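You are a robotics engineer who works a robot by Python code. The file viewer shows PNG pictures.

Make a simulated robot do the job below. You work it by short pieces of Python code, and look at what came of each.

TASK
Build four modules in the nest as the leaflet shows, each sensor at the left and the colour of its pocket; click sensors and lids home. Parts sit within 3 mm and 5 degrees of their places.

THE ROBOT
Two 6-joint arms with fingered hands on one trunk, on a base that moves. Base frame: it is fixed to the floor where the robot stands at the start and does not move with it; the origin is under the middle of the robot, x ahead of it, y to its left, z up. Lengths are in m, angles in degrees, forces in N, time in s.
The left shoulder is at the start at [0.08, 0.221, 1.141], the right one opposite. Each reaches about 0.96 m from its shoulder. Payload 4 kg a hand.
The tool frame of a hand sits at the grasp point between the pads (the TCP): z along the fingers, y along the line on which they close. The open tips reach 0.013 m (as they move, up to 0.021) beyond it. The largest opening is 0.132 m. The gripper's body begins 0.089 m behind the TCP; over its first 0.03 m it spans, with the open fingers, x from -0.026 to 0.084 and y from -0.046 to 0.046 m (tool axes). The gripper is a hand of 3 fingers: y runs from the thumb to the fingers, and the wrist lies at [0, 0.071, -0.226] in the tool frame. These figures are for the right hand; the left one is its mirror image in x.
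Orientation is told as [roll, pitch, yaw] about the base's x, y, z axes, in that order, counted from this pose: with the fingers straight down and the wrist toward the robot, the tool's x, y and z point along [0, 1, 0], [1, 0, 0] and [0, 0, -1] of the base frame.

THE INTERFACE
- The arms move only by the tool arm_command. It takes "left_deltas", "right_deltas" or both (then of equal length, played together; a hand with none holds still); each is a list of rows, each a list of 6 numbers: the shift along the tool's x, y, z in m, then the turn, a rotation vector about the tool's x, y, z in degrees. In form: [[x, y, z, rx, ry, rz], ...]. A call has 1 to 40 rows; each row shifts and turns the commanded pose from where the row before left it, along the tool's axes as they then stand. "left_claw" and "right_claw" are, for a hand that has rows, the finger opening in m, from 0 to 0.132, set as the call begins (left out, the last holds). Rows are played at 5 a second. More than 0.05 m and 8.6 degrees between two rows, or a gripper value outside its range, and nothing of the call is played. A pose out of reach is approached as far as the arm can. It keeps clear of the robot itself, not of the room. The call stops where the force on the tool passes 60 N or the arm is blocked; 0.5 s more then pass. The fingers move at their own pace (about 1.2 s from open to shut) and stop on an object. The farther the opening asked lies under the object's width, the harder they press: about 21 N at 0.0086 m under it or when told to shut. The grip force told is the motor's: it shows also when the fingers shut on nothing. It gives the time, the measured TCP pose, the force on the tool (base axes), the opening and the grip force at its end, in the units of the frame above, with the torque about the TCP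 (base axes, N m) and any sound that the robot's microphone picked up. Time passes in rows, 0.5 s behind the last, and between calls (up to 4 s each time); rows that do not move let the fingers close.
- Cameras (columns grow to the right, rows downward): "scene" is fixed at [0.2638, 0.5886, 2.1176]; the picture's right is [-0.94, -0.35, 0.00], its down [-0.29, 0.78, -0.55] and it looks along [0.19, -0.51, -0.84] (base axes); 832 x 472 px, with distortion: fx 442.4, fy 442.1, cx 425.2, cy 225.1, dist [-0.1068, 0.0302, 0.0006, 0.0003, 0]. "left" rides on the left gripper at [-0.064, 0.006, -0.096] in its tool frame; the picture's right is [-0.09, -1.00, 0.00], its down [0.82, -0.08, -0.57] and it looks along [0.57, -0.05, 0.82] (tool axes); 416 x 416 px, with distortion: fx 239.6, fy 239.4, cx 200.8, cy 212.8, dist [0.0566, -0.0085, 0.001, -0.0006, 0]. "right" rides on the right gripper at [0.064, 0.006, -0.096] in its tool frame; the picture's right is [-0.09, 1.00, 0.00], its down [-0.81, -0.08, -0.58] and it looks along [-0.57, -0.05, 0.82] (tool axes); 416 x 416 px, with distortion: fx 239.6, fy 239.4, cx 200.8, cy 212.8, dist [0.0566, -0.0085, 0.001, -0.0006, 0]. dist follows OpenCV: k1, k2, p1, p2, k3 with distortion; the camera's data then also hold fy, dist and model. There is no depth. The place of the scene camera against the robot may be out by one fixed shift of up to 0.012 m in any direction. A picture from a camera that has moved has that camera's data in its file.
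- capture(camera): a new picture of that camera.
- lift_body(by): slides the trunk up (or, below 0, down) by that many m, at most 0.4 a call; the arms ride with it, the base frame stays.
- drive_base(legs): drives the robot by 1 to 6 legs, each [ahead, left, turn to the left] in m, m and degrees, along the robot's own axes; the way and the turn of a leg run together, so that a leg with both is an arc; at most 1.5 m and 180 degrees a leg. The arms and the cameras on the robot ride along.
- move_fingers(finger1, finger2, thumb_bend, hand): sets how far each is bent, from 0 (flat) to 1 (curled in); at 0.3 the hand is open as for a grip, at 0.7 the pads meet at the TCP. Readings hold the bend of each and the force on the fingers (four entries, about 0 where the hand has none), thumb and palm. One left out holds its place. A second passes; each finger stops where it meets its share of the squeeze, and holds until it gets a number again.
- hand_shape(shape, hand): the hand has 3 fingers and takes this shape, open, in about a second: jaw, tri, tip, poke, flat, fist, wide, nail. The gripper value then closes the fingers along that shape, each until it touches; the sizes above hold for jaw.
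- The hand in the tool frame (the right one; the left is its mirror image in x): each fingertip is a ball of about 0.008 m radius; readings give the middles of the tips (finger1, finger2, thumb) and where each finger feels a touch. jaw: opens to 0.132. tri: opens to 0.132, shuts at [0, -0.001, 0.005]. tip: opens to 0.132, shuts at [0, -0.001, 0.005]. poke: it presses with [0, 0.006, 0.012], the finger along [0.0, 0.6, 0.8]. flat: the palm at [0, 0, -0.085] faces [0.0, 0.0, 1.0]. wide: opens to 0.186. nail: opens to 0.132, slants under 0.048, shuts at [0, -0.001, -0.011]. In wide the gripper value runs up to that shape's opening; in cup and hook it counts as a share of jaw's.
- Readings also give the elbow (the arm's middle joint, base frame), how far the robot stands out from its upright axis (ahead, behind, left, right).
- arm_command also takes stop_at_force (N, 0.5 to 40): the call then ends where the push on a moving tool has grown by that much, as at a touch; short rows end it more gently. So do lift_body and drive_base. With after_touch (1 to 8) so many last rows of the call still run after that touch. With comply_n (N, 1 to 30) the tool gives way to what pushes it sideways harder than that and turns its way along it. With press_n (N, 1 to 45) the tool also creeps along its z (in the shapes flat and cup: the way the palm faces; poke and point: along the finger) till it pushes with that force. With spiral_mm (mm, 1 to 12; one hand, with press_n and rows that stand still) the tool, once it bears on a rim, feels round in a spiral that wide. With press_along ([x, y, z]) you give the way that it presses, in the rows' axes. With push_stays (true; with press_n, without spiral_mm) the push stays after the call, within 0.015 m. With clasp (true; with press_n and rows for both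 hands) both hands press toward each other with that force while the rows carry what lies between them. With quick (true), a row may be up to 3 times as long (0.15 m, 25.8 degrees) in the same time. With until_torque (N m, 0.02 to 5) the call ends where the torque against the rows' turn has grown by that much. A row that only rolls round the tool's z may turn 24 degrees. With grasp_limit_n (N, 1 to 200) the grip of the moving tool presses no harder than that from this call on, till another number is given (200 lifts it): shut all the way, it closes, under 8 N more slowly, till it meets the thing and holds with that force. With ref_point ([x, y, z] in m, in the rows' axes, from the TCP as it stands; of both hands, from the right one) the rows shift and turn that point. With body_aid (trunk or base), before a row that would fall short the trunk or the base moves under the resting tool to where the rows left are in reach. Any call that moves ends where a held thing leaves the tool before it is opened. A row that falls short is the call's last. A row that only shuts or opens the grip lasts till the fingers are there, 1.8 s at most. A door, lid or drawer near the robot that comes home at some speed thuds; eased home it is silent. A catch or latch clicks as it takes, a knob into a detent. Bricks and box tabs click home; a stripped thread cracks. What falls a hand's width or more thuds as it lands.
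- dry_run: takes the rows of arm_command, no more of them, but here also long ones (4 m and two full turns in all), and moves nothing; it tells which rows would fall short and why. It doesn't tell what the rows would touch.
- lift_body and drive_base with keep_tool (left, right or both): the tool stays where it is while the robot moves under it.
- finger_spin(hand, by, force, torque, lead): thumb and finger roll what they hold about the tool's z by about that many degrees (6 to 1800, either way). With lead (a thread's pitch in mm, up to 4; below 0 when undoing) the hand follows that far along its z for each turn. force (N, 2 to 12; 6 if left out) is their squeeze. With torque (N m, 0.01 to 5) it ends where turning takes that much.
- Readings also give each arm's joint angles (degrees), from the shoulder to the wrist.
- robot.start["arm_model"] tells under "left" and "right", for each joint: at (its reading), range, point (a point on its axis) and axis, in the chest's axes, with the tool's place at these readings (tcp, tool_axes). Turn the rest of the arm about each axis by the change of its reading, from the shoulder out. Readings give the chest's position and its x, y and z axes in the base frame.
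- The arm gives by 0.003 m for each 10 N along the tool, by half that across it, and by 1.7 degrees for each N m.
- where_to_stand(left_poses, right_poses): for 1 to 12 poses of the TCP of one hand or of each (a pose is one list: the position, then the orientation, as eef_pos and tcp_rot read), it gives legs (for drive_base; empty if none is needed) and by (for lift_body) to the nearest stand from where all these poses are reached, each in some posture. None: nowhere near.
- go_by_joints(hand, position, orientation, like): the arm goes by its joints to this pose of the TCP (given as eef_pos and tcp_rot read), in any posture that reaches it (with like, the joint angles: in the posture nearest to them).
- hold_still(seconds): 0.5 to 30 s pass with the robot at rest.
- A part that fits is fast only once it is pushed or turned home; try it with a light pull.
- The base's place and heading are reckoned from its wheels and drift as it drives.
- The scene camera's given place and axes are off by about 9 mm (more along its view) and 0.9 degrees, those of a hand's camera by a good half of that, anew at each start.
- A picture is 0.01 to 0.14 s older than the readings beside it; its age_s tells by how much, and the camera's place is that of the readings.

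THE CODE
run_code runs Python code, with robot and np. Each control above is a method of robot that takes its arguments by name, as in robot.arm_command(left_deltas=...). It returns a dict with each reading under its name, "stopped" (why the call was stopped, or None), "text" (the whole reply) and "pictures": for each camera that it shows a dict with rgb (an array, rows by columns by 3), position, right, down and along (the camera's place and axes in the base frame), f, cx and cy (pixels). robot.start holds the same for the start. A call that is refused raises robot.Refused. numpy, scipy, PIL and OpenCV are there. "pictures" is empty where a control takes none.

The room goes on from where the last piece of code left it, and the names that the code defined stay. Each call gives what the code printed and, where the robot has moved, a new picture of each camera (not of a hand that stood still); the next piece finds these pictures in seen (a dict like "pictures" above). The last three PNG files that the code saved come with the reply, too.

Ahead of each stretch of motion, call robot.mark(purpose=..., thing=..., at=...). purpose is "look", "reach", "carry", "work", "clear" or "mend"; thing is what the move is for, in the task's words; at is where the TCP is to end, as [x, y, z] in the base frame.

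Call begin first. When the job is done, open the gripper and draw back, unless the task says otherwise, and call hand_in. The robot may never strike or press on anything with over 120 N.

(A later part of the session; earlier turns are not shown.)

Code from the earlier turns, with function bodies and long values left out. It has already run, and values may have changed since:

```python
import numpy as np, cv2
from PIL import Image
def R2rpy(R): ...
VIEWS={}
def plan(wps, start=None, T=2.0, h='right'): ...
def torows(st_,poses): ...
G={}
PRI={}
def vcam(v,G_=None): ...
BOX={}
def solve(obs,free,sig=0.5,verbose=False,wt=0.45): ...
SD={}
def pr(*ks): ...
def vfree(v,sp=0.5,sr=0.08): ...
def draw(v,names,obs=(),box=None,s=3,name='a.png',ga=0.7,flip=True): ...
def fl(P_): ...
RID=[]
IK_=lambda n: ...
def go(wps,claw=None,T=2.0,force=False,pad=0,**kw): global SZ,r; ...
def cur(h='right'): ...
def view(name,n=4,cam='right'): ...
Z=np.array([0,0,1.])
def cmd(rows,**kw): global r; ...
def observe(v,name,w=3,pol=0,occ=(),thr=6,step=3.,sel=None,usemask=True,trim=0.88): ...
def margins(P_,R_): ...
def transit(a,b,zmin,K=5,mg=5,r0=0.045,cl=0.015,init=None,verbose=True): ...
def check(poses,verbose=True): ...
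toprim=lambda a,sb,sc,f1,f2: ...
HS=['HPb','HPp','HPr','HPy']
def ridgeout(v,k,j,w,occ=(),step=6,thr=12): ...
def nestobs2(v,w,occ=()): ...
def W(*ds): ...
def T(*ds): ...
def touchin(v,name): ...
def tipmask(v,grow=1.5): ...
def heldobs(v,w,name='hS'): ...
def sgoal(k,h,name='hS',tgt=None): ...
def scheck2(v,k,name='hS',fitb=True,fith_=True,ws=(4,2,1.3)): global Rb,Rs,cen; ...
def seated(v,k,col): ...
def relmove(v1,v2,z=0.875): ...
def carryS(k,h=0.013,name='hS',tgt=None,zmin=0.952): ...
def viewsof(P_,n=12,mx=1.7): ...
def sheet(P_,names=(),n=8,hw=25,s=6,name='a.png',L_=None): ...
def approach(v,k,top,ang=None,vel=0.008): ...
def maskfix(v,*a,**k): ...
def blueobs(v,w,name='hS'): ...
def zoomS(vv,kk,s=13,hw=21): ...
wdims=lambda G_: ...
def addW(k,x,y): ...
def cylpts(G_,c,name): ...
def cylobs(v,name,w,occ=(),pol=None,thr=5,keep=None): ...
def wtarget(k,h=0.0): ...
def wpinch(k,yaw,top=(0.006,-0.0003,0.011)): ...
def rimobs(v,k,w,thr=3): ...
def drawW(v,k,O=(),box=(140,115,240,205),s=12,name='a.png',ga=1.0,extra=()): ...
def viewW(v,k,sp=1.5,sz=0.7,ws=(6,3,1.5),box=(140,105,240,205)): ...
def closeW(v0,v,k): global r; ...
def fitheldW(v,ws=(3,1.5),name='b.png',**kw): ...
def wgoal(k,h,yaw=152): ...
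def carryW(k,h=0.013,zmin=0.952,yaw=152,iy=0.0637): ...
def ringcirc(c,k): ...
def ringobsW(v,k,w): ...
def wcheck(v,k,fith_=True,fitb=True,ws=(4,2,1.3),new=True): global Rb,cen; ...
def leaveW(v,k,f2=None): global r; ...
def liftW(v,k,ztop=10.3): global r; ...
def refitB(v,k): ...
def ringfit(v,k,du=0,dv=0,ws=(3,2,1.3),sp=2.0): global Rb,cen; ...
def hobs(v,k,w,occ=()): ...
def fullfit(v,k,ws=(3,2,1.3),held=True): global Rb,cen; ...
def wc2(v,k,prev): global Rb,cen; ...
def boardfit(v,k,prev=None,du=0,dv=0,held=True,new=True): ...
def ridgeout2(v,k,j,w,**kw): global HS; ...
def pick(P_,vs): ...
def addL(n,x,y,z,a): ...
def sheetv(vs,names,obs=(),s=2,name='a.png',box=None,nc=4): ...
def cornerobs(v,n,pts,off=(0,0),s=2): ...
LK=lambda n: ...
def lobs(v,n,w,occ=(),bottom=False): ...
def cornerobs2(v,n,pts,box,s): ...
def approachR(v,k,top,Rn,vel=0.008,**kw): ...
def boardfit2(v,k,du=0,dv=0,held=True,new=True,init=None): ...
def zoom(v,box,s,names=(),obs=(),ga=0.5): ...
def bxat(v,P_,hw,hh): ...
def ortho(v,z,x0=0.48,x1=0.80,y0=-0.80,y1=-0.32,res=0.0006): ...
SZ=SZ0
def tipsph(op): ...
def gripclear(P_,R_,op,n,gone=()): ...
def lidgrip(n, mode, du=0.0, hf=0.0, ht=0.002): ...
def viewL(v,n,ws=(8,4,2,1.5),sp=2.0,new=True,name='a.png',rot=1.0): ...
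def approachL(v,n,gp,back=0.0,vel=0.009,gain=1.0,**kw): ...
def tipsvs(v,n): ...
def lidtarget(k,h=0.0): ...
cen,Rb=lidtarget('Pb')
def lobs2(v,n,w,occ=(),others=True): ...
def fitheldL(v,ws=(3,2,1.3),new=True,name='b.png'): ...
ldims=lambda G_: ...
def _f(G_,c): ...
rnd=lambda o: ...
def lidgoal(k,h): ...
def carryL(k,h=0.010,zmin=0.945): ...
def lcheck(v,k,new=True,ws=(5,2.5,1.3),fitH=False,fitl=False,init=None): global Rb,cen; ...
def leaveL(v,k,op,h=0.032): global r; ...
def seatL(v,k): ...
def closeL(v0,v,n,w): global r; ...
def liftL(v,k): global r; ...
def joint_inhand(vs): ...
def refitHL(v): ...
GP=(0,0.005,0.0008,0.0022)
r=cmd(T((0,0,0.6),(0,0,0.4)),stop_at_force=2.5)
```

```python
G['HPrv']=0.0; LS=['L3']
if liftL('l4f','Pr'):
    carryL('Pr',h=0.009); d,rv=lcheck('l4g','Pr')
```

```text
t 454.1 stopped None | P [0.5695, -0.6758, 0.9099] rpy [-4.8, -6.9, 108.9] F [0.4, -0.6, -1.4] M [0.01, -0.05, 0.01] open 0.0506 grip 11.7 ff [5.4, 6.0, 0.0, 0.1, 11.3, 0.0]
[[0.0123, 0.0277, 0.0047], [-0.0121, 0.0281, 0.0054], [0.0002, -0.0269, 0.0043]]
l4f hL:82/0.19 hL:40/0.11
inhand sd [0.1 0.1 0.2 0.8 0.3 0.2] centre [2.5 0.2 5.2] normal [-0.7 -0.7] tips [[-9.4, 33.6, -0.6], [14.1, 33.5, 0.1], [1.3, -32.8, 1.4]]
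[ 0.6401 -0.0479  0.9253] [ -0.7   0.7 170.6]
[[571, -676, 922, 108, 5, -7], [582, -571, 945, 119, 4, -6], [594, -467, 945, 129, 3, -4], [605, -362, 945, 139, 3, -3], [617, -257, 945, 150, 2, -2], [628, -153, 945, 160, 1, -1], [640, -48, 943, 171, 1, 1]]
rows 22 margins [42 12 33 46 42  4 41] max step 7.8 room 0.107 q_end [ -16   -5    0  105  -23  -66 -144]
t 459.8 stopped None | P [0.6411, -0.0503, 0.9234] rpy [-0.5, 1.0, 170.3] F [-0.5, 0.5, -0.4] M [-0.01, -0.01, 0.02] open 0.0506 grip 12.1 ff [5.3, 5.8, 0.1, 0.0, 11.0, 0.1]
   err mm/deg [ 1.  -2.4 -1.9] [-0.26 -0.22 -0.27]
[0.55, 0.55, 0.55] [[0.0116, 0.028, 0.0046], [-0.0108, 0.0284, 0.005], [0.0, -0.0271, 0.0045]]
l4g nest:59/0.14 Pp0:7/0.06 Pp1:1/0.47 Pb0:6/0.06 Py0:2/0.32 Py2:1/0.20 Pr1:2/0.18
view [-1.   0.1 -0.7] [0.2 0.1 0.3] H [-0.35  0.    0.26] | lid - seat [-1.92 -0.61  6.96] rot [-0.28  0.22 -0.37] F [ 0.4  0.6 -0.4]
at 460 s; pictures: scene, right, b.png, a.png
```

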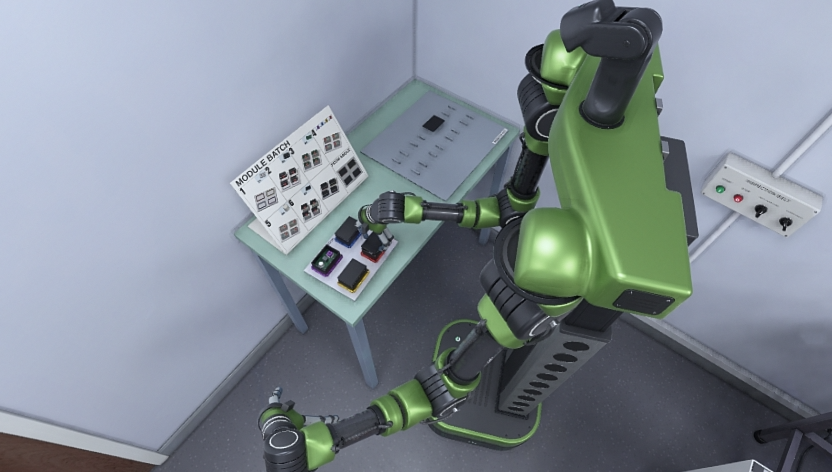

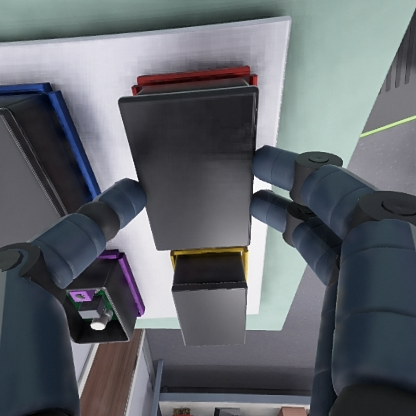

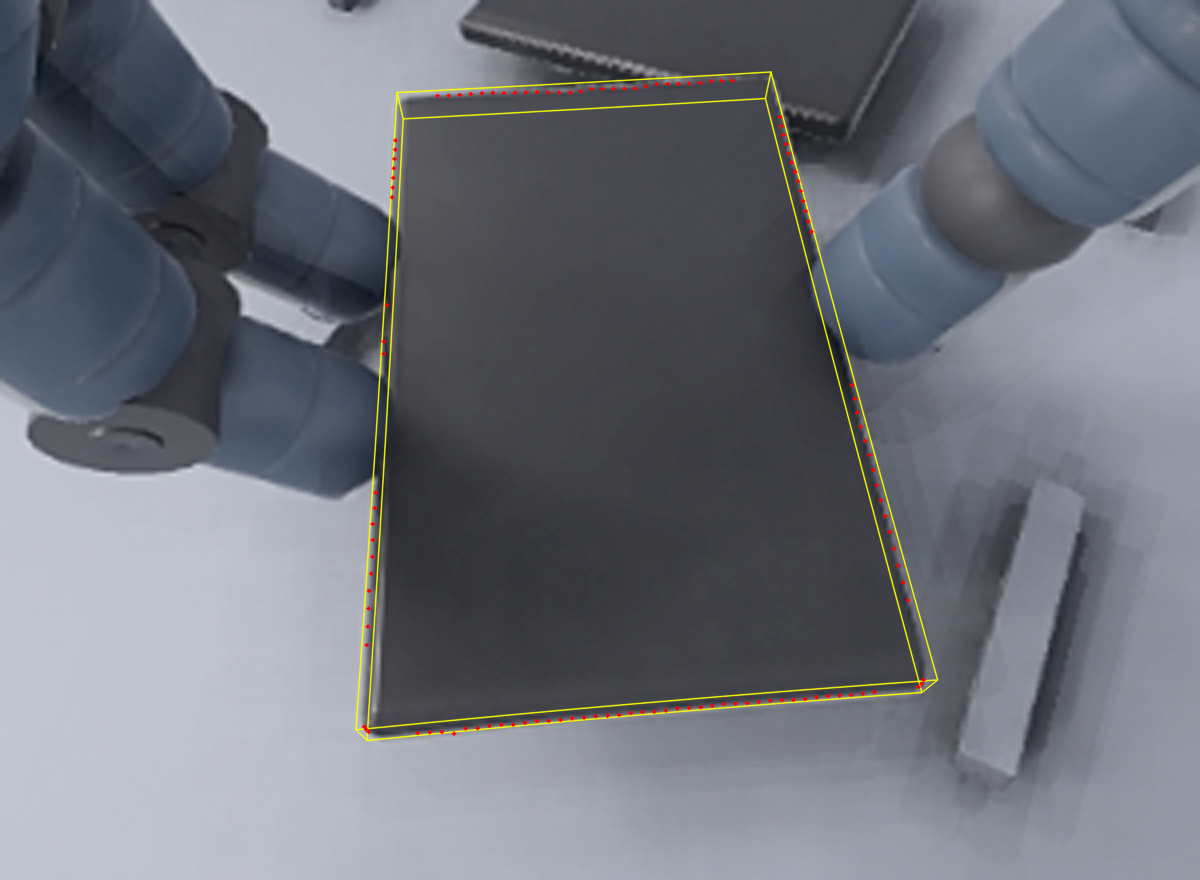

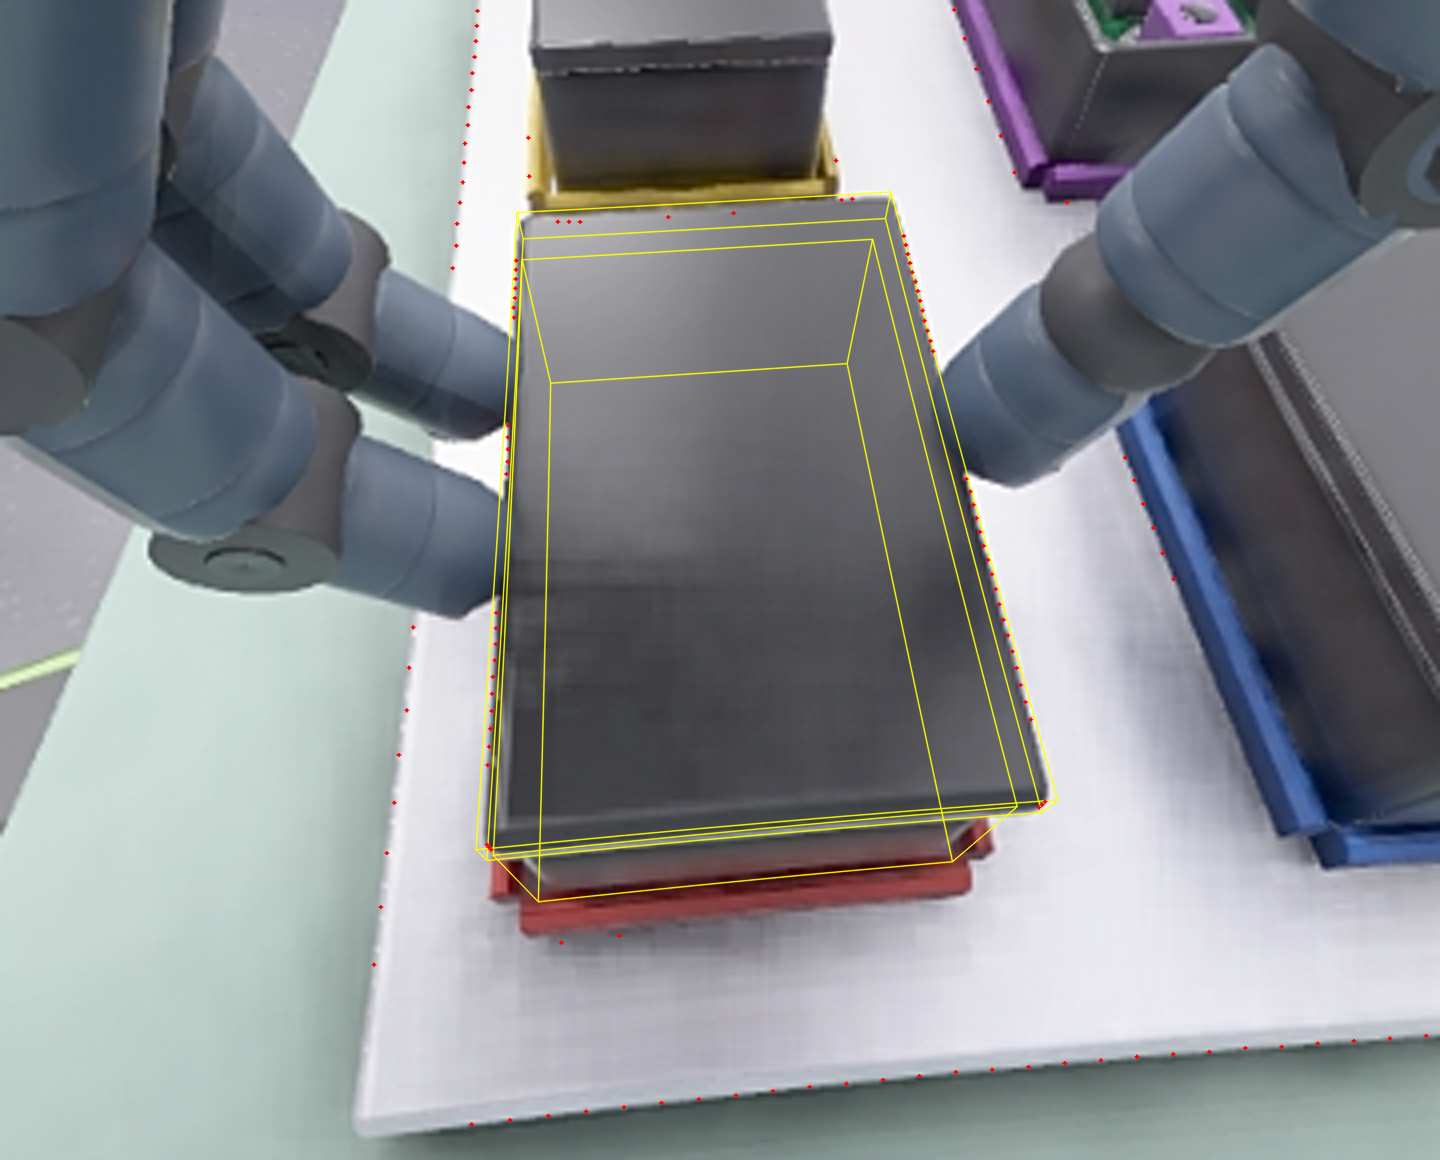

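```python
v='l4g'; ks=vfree(v); occ=['hLb','LPPb','LPPy']
for w in (2.5,1.3):
    O2=nestobs2(v,w,occ)+[ridgeout2(v,'Pr',1,w)]; solve(O2,ks,verbose=w<2)
print(np.round([G[q_] for q_ in ks[3:]],2))
c=vcam(v); b=BOX['hL'](G,c); print('lid - seat',np.round(Rb.T@(b[0]-cen)*1e3,2))
for nm in ('LPPb','LPPy'):
    for q_ in IK_(nm): G[q_]=0
Image.fromarray(np.vstack([np.hstack([zoom(v,(155,235,265,355),6,['LPPy','HPy'],O2),zoom(v,(155,235,265,355),6)]),np.hstack([zoom(v,(0,75,110,235),6,['LPPb','HPb'],O2),zoom(v,(0,75,110,235),6)])])).save('a.png')
```

```text
l4g nest:59/0.14 Pp0:7/0.07 Pp1:1/0.47 Pb0:6/0.07 Py0:2/0.32 Py2:1/0.20 Pr1:2/0.19 Pr1:2/0.19
[-0.95  0.09 -0.68]
lid - seat [-1.92 -0.61  6.97]
at 460 s; pictures: a.png
```

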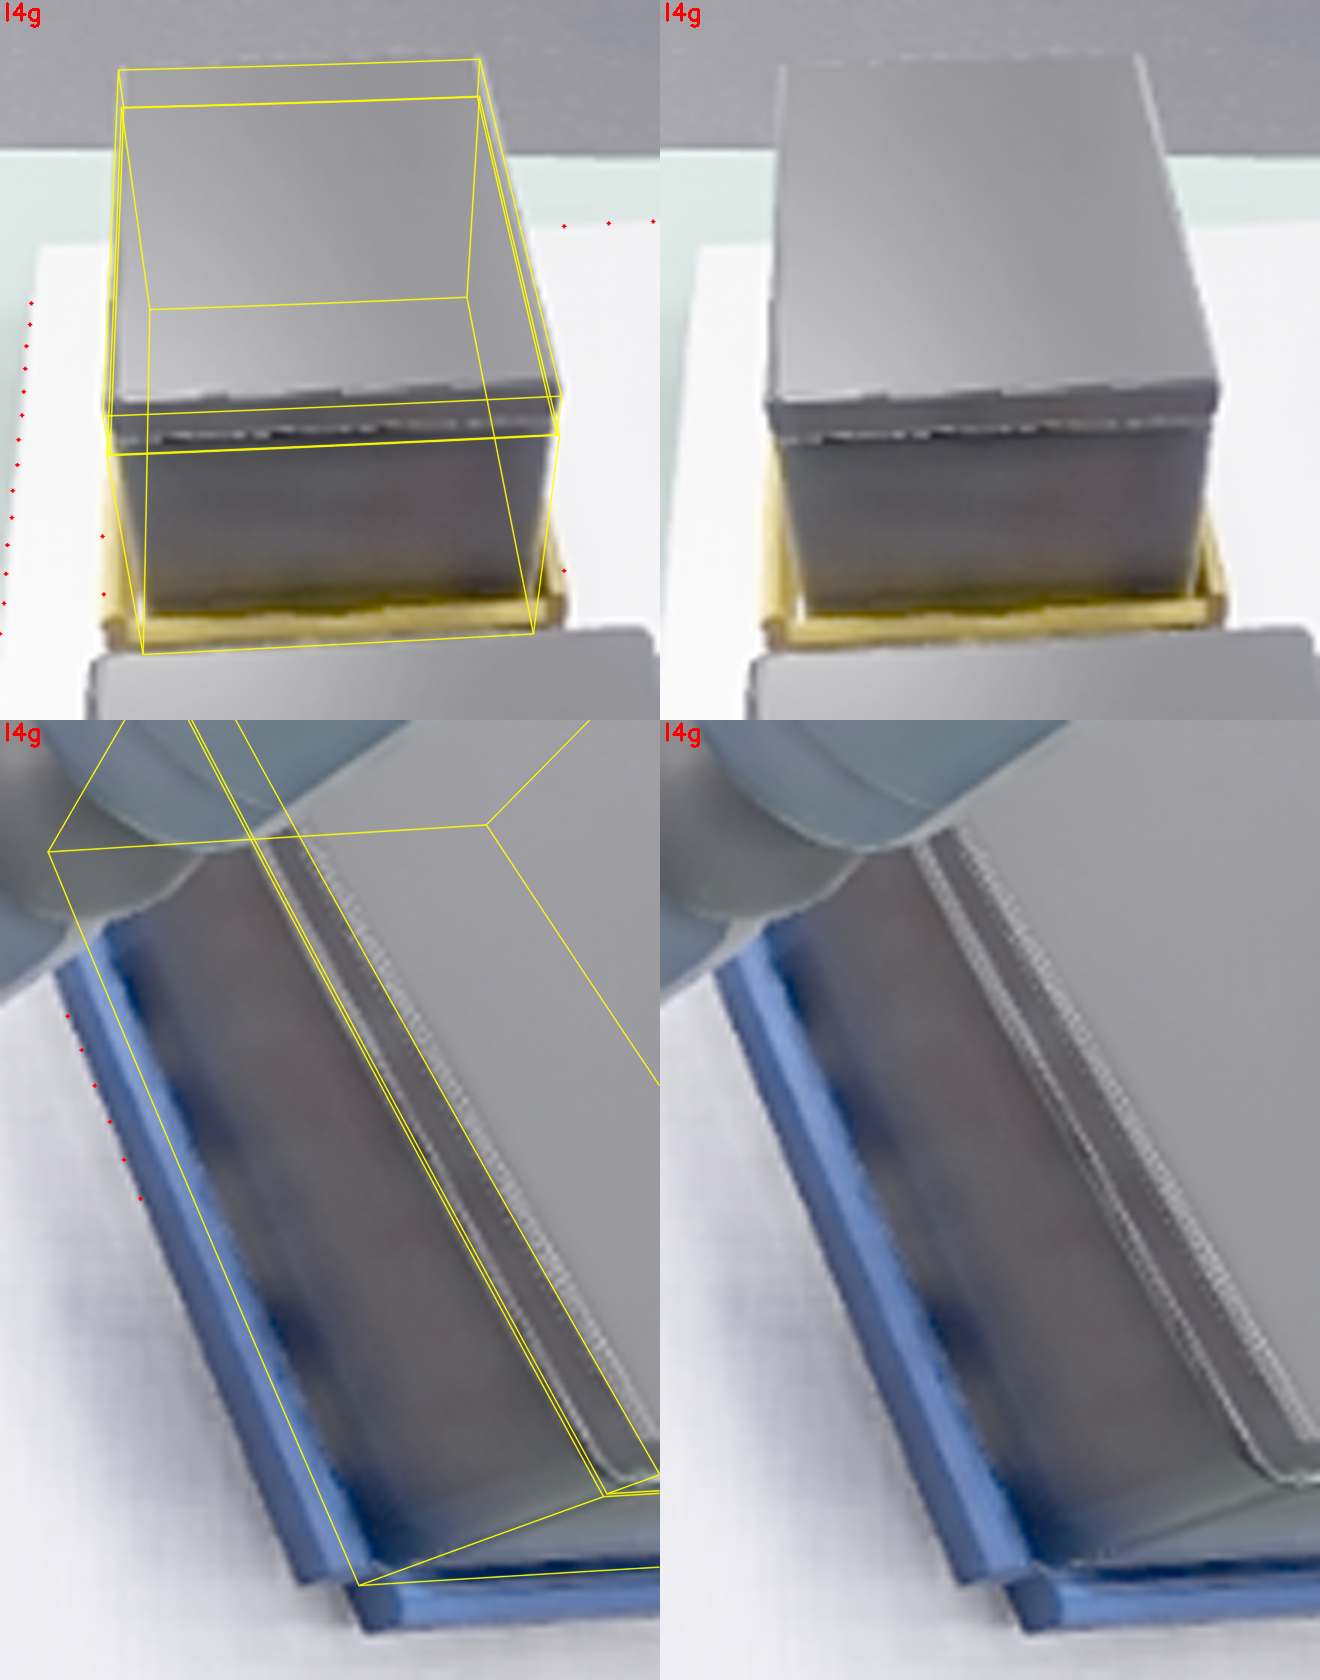

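```python
r=cmd(W((0.6,0.05,-1.5,),(0.35,0,-1.1),(0,0,-0.4)),stop_at_force=2.5)
d,rv=lcheck('l4h','Pr',init=(-0.6,0,-0.4))
```

```text
t 460.6 stopped None | P [0.6414, -0.048, 0.9217] rpy [-0.5, 0.9, 170.3] F [0.3, 0.7, -0.7] M [0.02, 0.03, 0.01] open 0.0506 grip 11.8 ff [5.3, 5.9, 0.1, 0.0, 10.8, 0.0]
l4h nest:59/0.16 Pp0:8/0.05 Pp1:1/0.54 Pb0:5/0.09 Py0:2/0.45 Py2:1/0.11 Pr1:2/0.20
view [-0.6  0.6 -0.6] [0.2 0.1 0.3] H [-0.35  0.    0.26] | lid - seat [-0.13 -1.14  4.72] rot [-0.21  0.3  -0.34] F [ 0.7 -0.2 -0.7]
at 461 s; pictures: scene, a.png
```

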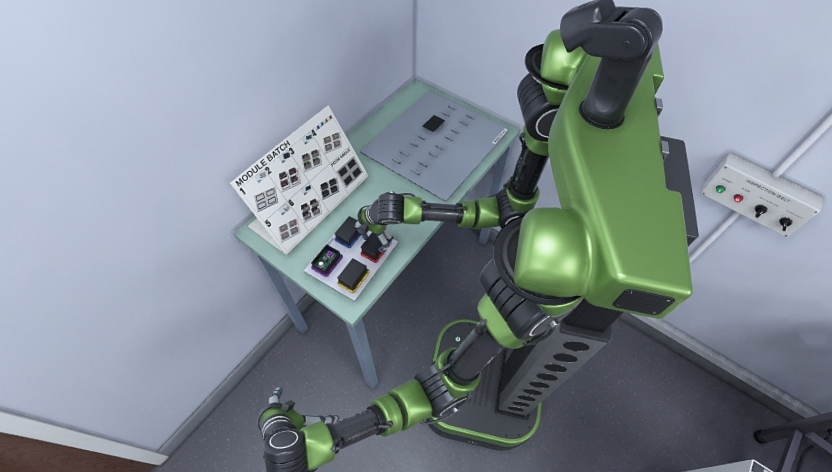

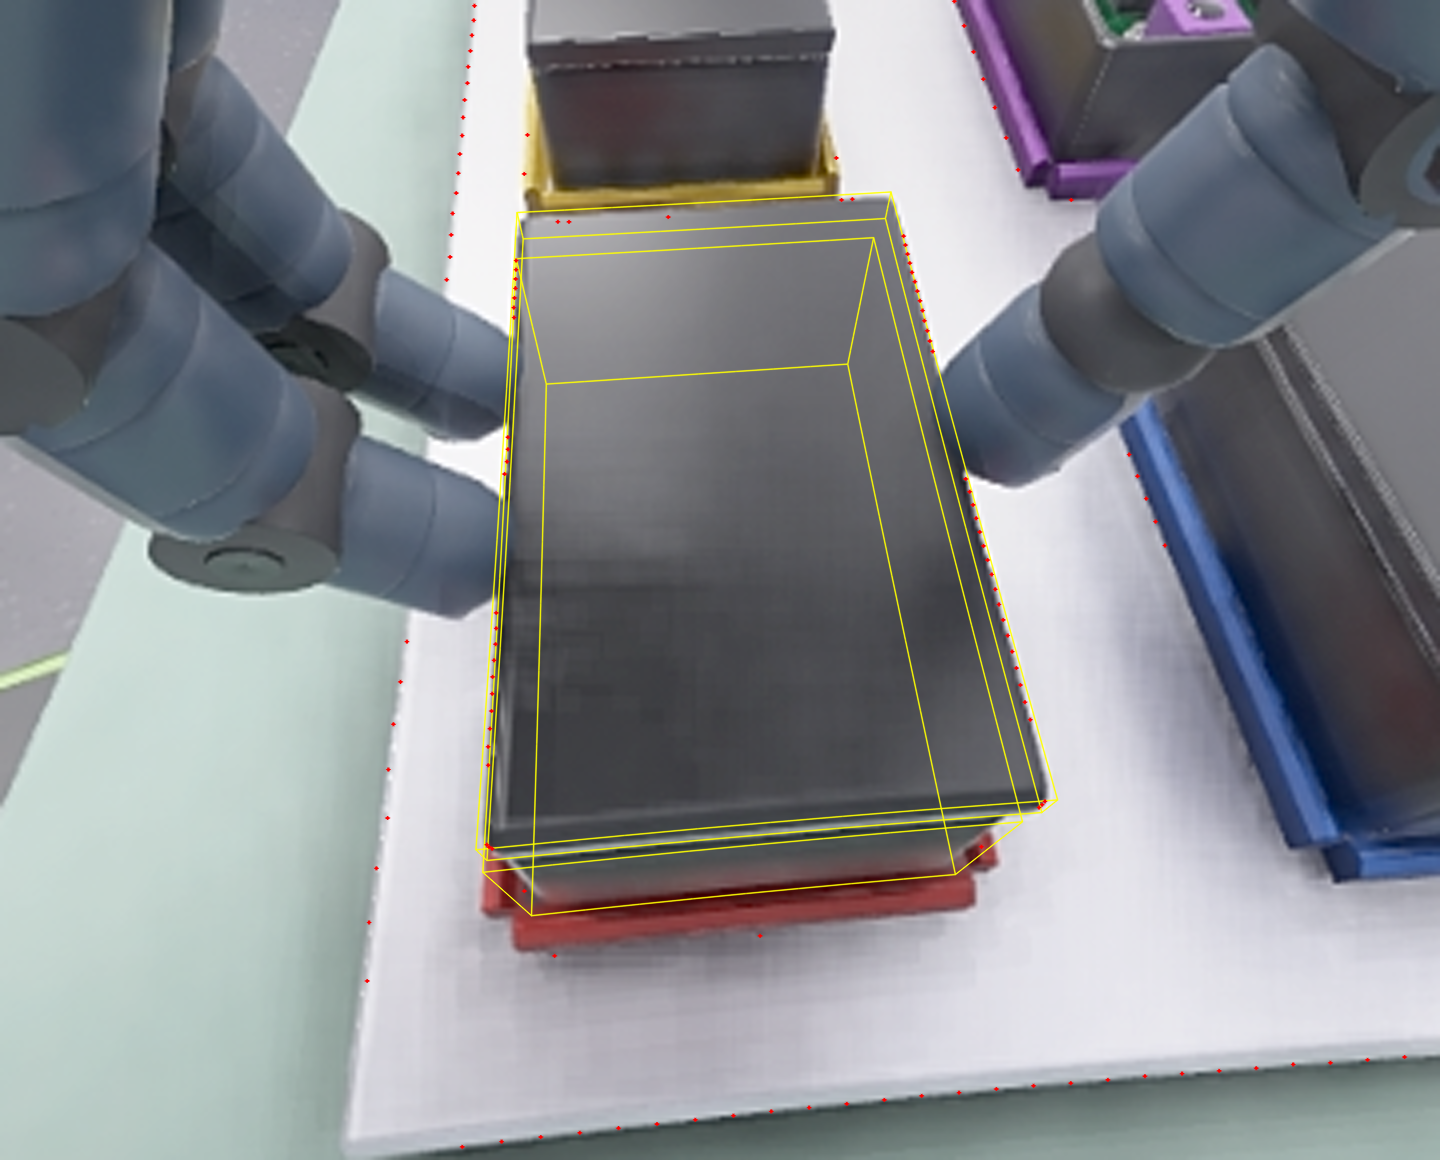

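```python
v='l4h'; ks=vfree(v); occ=['hLb','LPPb','LPPy']
def sidesonly(v,w,occ): return observe(v,'nest',w,0,list(occ)+HS,sel=lambda a,sb,sc,f1,f2:toprim(a,sb,sc,f1,f2) and a==0,step=8)
for w in (4,2.5,1.3):
    O2=[sidesonly(v,min(w,2),occ)]+[ridgeout(v,k[:2],int(k[2]),min(w,2.5),occ) for k in RID if k!='Pr1']+[ridgeout2(v,'Pr',1,w),ridgeout2(v,'Pb',1,w)]; solve(O2,ks,verbose=w<2)
print(np.round([G[q_] for q_ in ks[3:]],2),np.round([SD[q_] for q_ in ks[3:]],2))
c=vcam(v); b=BOX['hL'](G,c); print('lid - seat',np.round(Rb.T@(b[0]-cen)*1e3,2))
draw(v,['hL','HPr'],O2,box=(0,10,300,150),s=5,name='a.png')
```

```text
l4h nest:26/0.16 Pp0:8/0.08 Pp1:1/0.06 Pb0:5/0.06 Pb1:5/0.13 Py0:2/0.35 Py2:1/0.19 Pr1:8/0.20 Pb1:5/0.13
[-0.77 -0.25 -0.49] [0.18 0.15 0.35]
lid - seat [-0.99 -1.15  4.85]
at 461 s; pictures: a.png
```

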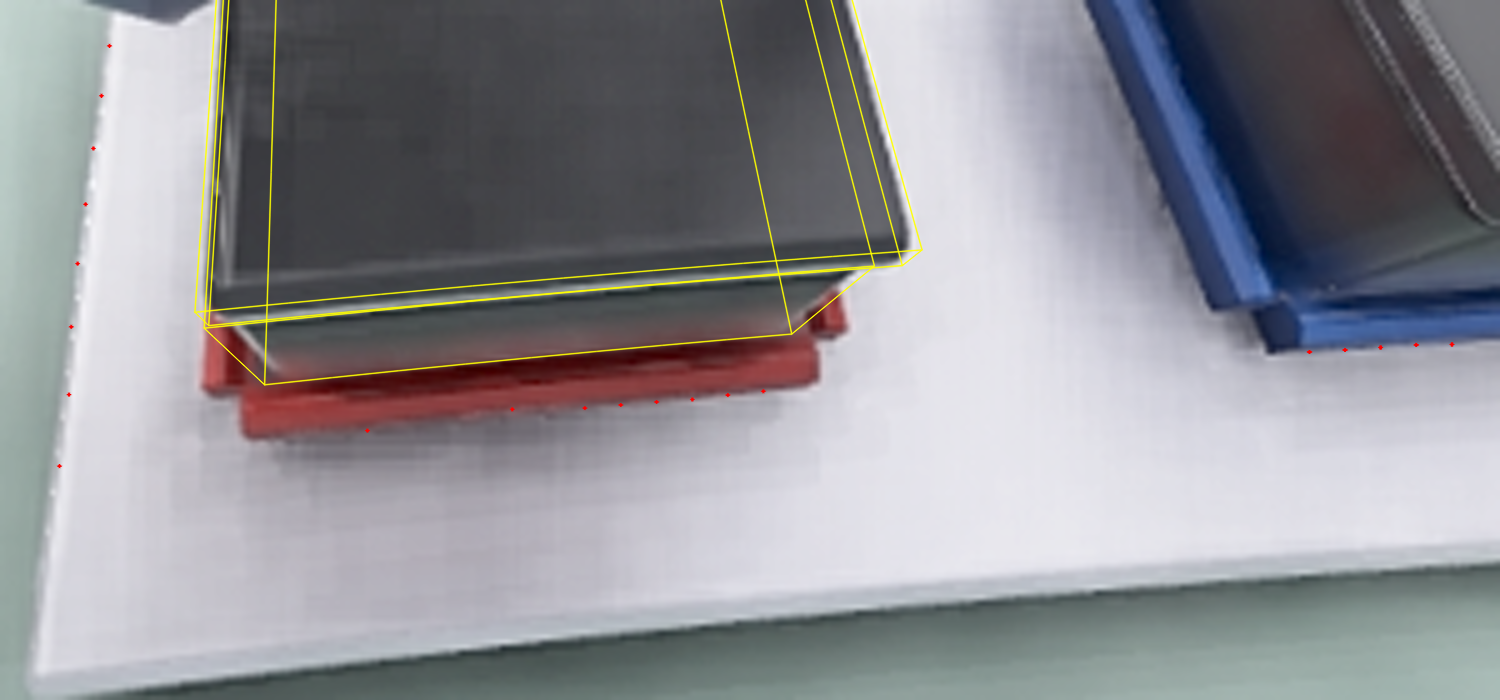

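```python
def lcheck2(v,k,new=True,init=(-0.6,0,-0.4)):
    if new: view(v,n=6); maskfix(v,90)
    ks=vfree(v); occ=['hLb']+[n for n in BOX if n.startswith('LP')]
    for i in (3,4,5): G[ks[i]]=init[i-3]; PRI[ks[i]]=(0,1.5 if i<5 else 1.0)
    for w in (5,2.5,1.3):
        O2=[sidesonly(v,w,occ)]+[ridgeout(v,q_[:2],int(q_[2]),w,occ) for q_ in RID if q_ not in('Pr1','Pb1')]+[ridgeout2(v,'Pr',1,w),ridgeout2(v,'Pb',1,w)]; solve(O2,ks,verbose=w<2)
    c=vcam(v); b=BOX['hL'](G,c); d=Rb.T@(b[0]-cen)*1e3; print('view',np.round([G[q_] for q_ in ks[3:]],1),'lid - seat',np.round(d,2),'F',np.round(Rb.T@r['right_force'],1))
    draw(v,['hL','H'+k],O2,box=(20,10,380,300),s=3,name='a.png'); return d
r=cmd(W((0.45,0.7,-0.2),(0.1,0.15,-0.3)),stop_at_force=2.5)
d=lcheck2('l4i','Pr')
```

```text
t 461.2 stopped None | P [0.6417, -0.0472, 0.9197] rpy [-0.5, 0.9, 170.3] F [0.3, 0.5, -0.3] M [-0.02, 0.03, -0.03] open 0.0506 grip 12.2 ff [5.4, 5.8, 0.0, 0.1, 11.0, 0.0]
l4i nest:26/0.14 Pp0:8/0.05 Pp1:1/0.13 Pb0:7/0.01 Py0:2/0.33 Py2:1/0.15 Pr1:8/0.13 Pb1:5/0.11
view [-1.1 -1.2 -0.2] lid - seat [-1.   -0.34  3.55] F [ 0.5 -0.2 -0.3]
at 461 s; pictures: scene, a.png
```

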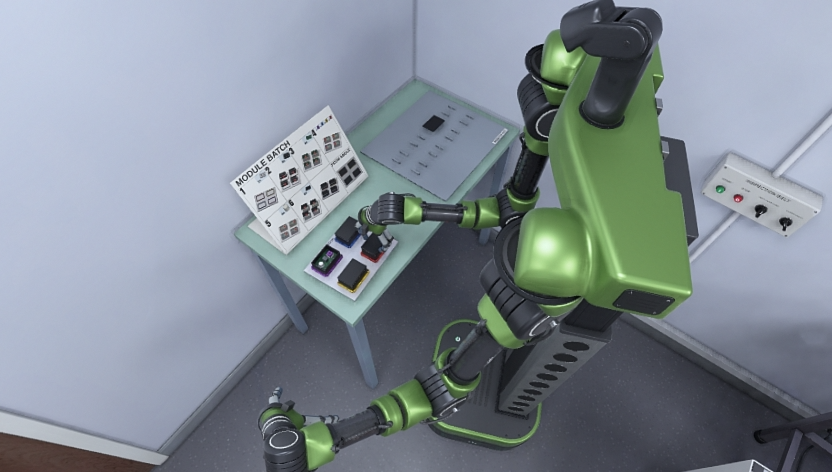

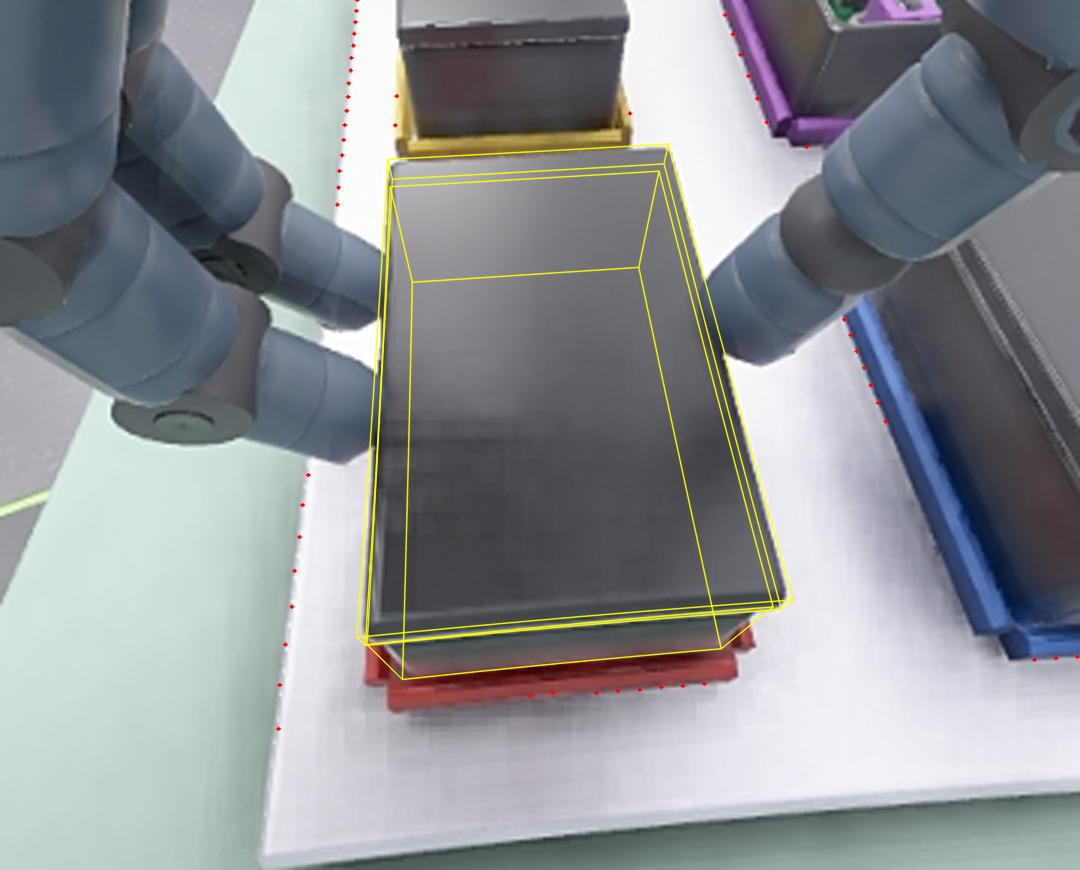

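```python
r=cmd(W((0.3,0,-0.3),(0.05,0,-0.7),*[(0,0,-0.8)]*3,*[(0,0,-0.7)]*6),stop_at_force=7)
view('l4j',n=6); maskfix('l4j',90); refitHL('l4j'); d=lcheck2('l4j','Pr',new=False); print(r.get('right_touch'))
```

```text
t 463.8 stopped stopped in row 10 (right hand): the force on the tool changed by as much as was asked; the commanded pose now lies on the row's line, as far along as the tool got | P [0.6408, -0.0486, 0.9169] rpy [-0.4, 0.8, 170.2] F [-1.4, 0.1, 2.9] M [-0.02, 0.02, -0.01] open 0.0506 grip 11.7 ff [6.6, 6.5, 0.1, 0.0, 11.8, 0.1]
   > heard: snap
   > stopped in row 10 (right hand): the force on the tool changed by as much as was asked; the commanded pose now lies on the row's line, as far along as the tool got
slip [ 0.13 -0.18  0.86 -0.04  0.15 -0.1 ]
l4j nest:26/0.21 Pp0:8/0.14 Pp1:1/0.31 Pb0:6/0.08 Py0:2/0.38 Py2:1/0.08 Pr1:6/0.16 Pb1:4/0.10
view [-0.7 -0.  -0.1] lid - seat [-0.65 -0.16  1.94] F [-0.1  1.4  2.9]
[[0.0121, 0.0281, 0.0051], [-0.0115, 0.0274, 0.005], [-0.0002, -0.0263, 0.0034]]
at 464 s; pictures: scene, a.png
```

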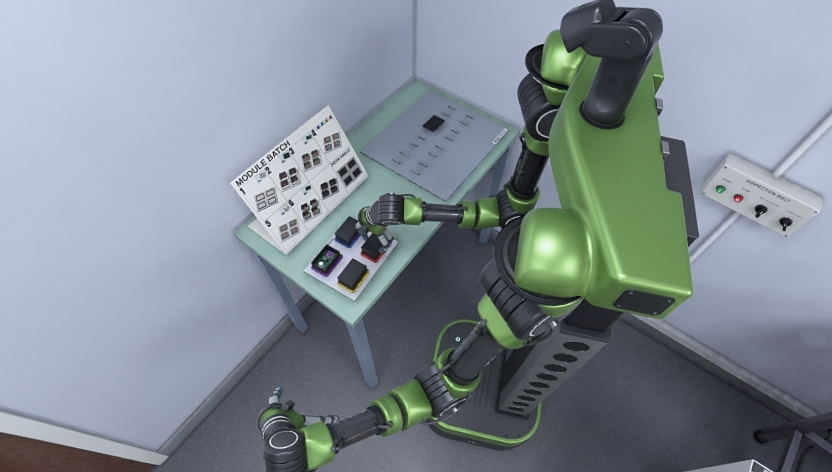

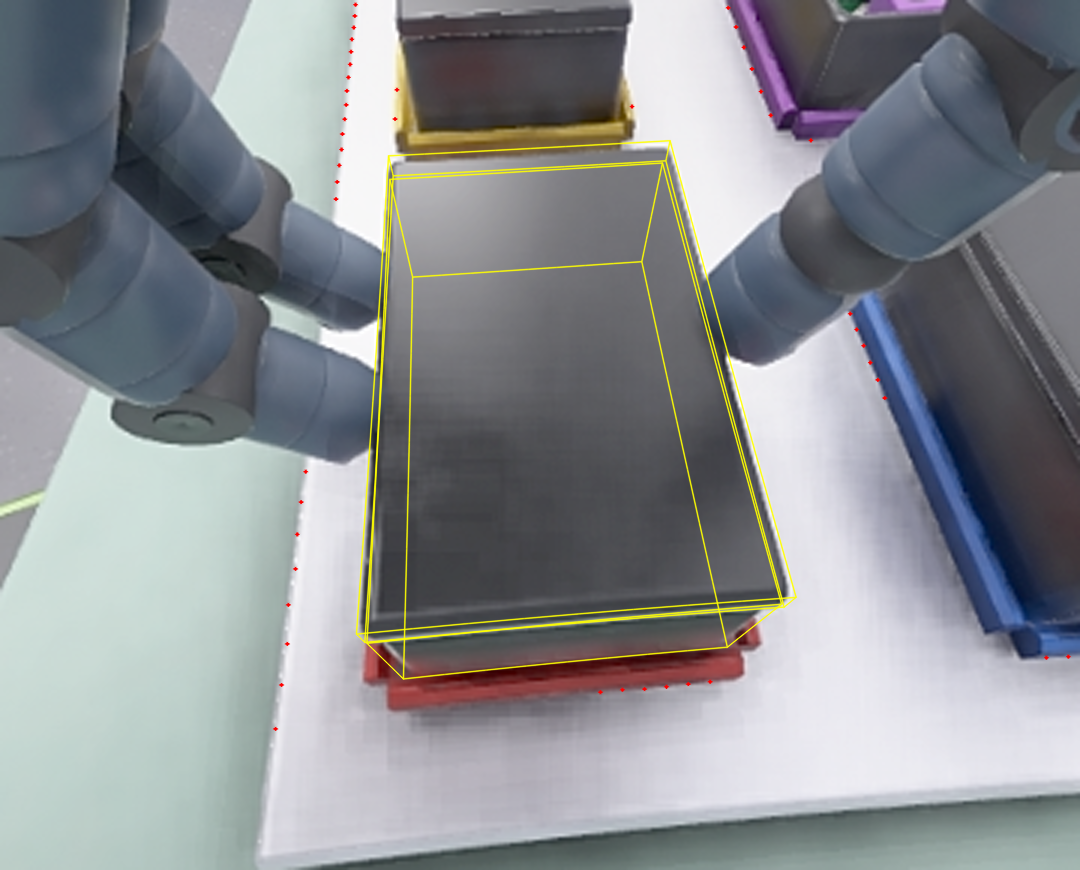

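```python
leaveL('l4k','Pr',0.068)
for w in (3,1.5):
    for v in ('l4a','l4e'): vfree(v)
    OL=sum([lobs2(v,'L3',w) for v in ['l4a','l4b','l4d','w2a','w2e','bd2','l2a']],[]); solve(OL,LK('L3'),verbose=w<2)
pr(*LK('L3'))
GP=(1,0,0.0,0.001)
PG,RG=lidgrip('L3',*GP); print(PG,R2rpy(RG),np.round(margins(PG,RG)[0],1),gripclear(PG,RG,0.092,'L3'),SZ)
pre=PG-RG[:,2]*0.026
tr_=transit(cur(),(pre+Z*0.03,RG),0.95,mg=4)
st_,poses=plan(tr_+[(pre,RG,0.02),(PG-Z*0.003,RG,0.02)]); w,qs=check(poses); rows=torows(st_,poses); print(robot.dry_run(right_deltas=rows)['text'][:600])
```

```text
t 466.2 stopped None | P [0.641, -0.0473, 0.9466] rpy [-0.4, 1.0, 170.2] F [0.5, -0.6, 0.8] M [0.01, -0.01, 0.01] open 0.0671 grip 0.1 ff [0.0, 0.0, 0.0, 0.0, 0.0, 0.1]
l4k nest:72/0.11 Pp0:7/0.08 Pp1:2/0.72 Pb0:13/0.18 Pb1:2/1.45 Py0:2/0.26 Py1:8/0.34 Py2:1/0.11 Pr1:5/1.31
l4k LPPr:110/0.18
view [-0.3  0.6 -0.4] [0.2 0.1 0.3] lid vs seat {'t0': np.float64(0.07), 't1': np.float64(-0.06), 't2': np.float64(2.32), 'r0': np.float64(-0.06), 'r1': np.float64(1.48), 'r2': np.float64(-0.57)} [0.3 0.1 0.3 0.9 0.6 0.2]
bd2 L3:27/0.40 L3:25/0.54
l2a L3:16/0.08 L3:35/0.22
l4a L3:49/0.13 L3:48/0.28
l4b L3:51/0.31 L3:49/0.39
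l4d L3:51/0.26 L3:49/0.38
w2a L3:32/0.35 L3:32/0.41
w2e L3:35/0.35 L3:34/0.27
L3x=0.6640(0.0001)  L3y=-0.6675(0.0001)  L3z=0.8828(0.0001)  L3a=74.3616(0.2759)  L3p=0.7331(0.1980)  L3q=0.0512(0.1992)
[ 0.66405117 -0.6674908   0.88733242] [5.11597946e-02 1.27829052e-01 7.43610103e+01] [ 55.5  69.8 119.4  57.1  42.9  72.4   0.2] {'mat': np.float64(5.2), 'table': np.float64(13.2)} 1.5026
[[640, -47, 947, 170, 0, 1], [644, -150, 950, 154, 0, 1], [648, -254, 950, 138, 0, 1], [652, -357, 950, 122, 0, 1], [656, -461, 950, 106, 0, 0], [660, -564, 950, 90, 0, 0], [664, -667, 943, 74, 0, 0]]
rows 20 margins [55 19 36 42 43 28 -1] max step 11.4 room 0.145 q_end [ 52  44   0  28 -42 -58 -99]
every row is in reach
right fingertips at the last pose, as now bent (base frame): [[0.667, -0.624, 0.878], [0.69, -0.631, 0.878], [0.656, -0.709, 0.879]]
at 466 s; pictures: scene, right, a.png
```

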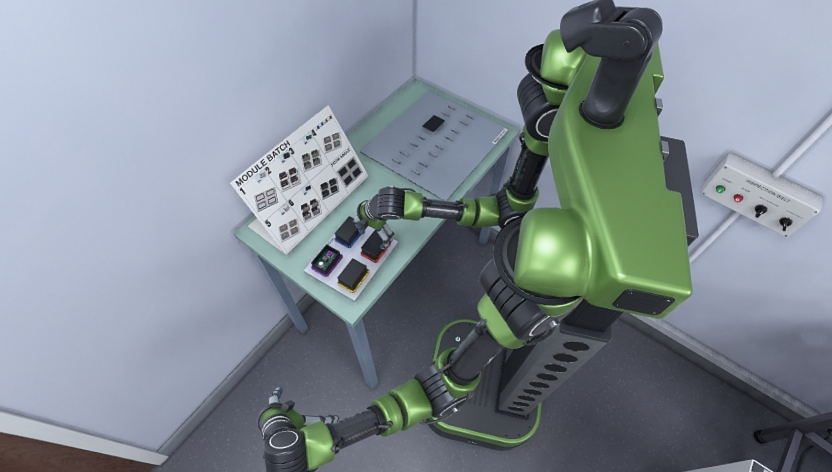

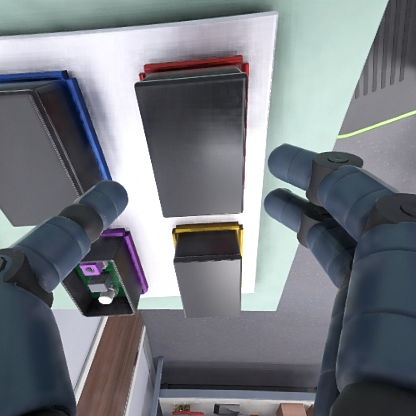

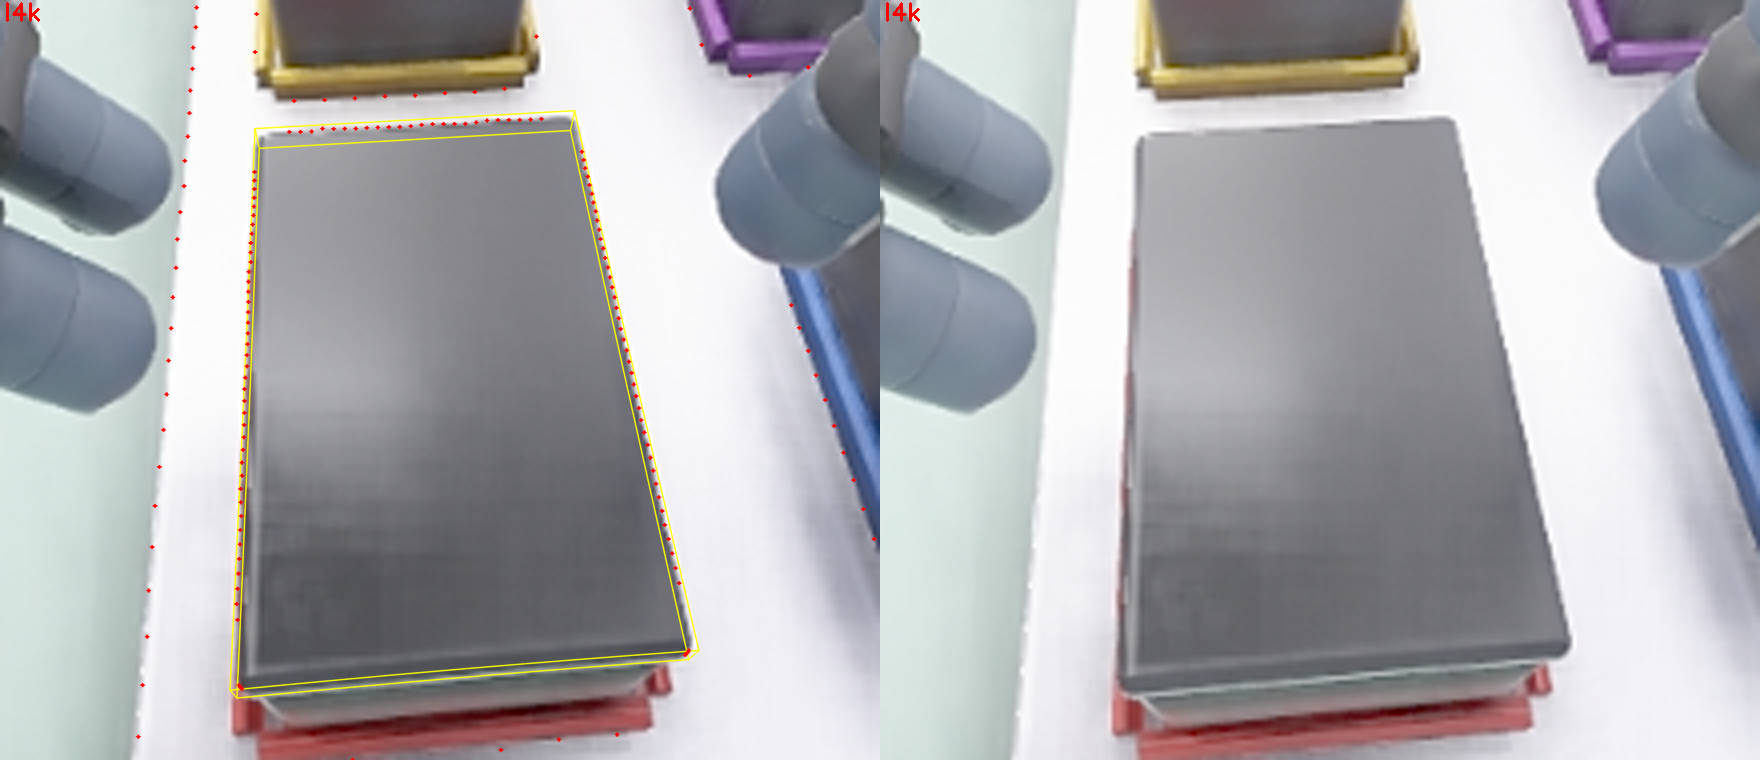

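```python
import inspect
print(cur())
print(PG, R2rpy(RG), pre, GP)
```

```text
(array([ 0.64009776, -0.0468857 ,  0.94741162]), array([[-0.17004105, -0.98525439,  0.01896902],
       [-0.98540723,  0.17015399,  0.00449653],
       [-0.00765788, -0.01792762, -0.99980996]]))
[ 0.66405117 -0.6674908   0.88733242] [5.11597946e-02 1.27829052e-01 7.43610103e+01] [ 0.66408916 -0.66744119  0.91333235] (1, 0, 0.0, 0.001)
at 466 s; pictures: none, as the robot has not moved
```

```python
robot.mark(purpose='reach',thing='lid',at=fl(PG))
go(tr_+[(pre,RG,0.02)],claw=0.097,force=True)
print([k for k in VIEWS][-8:])
viewL('L3a','L3',rot=2); tipsvs('L3a','L3')
```

```text
rows 18 margins [55 19 36 42 48 28  8] max step 12.0 room 0.145 q_end [  52   42    0   36  -40  -63 -104]
t 471.0 stopped None | P [0.668, -0.6668, 0.9118] rpy [0.1, -0.1, 74.7] F [0.5, -0.1, -0.1] M [-0.01, -0.03, -0.02] open 0.0955 grip 0.1 ff [0.0, 0.1, 0.0, 0.0, 0.0, 0.1]
   err mm/deg [ 3.9  0.6 -1.5] [ 0.23 -0.01  0.34]
['l4d', 'l4e', 'l4f', 'l4g', 'l4h', 'l4i', 'l4j', 'l4k']
L3a L3:102/0.10 L3:40/0.13
view [-1.8 -0.3  0.6] [0.2 0.2 0.2] apq [74.9  0.1  0.2] lid centre in tool [ 2.9 -1.1 29.8]
tips in lid frame [[57.3, 8.1, 24.7], [56.6, -15.2, 24.5], [-56.4, -2.1, 25.3]] tip z [0.9075 0.9072 0.9082]
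at 471 s; pictures: scene, right, a.png
```

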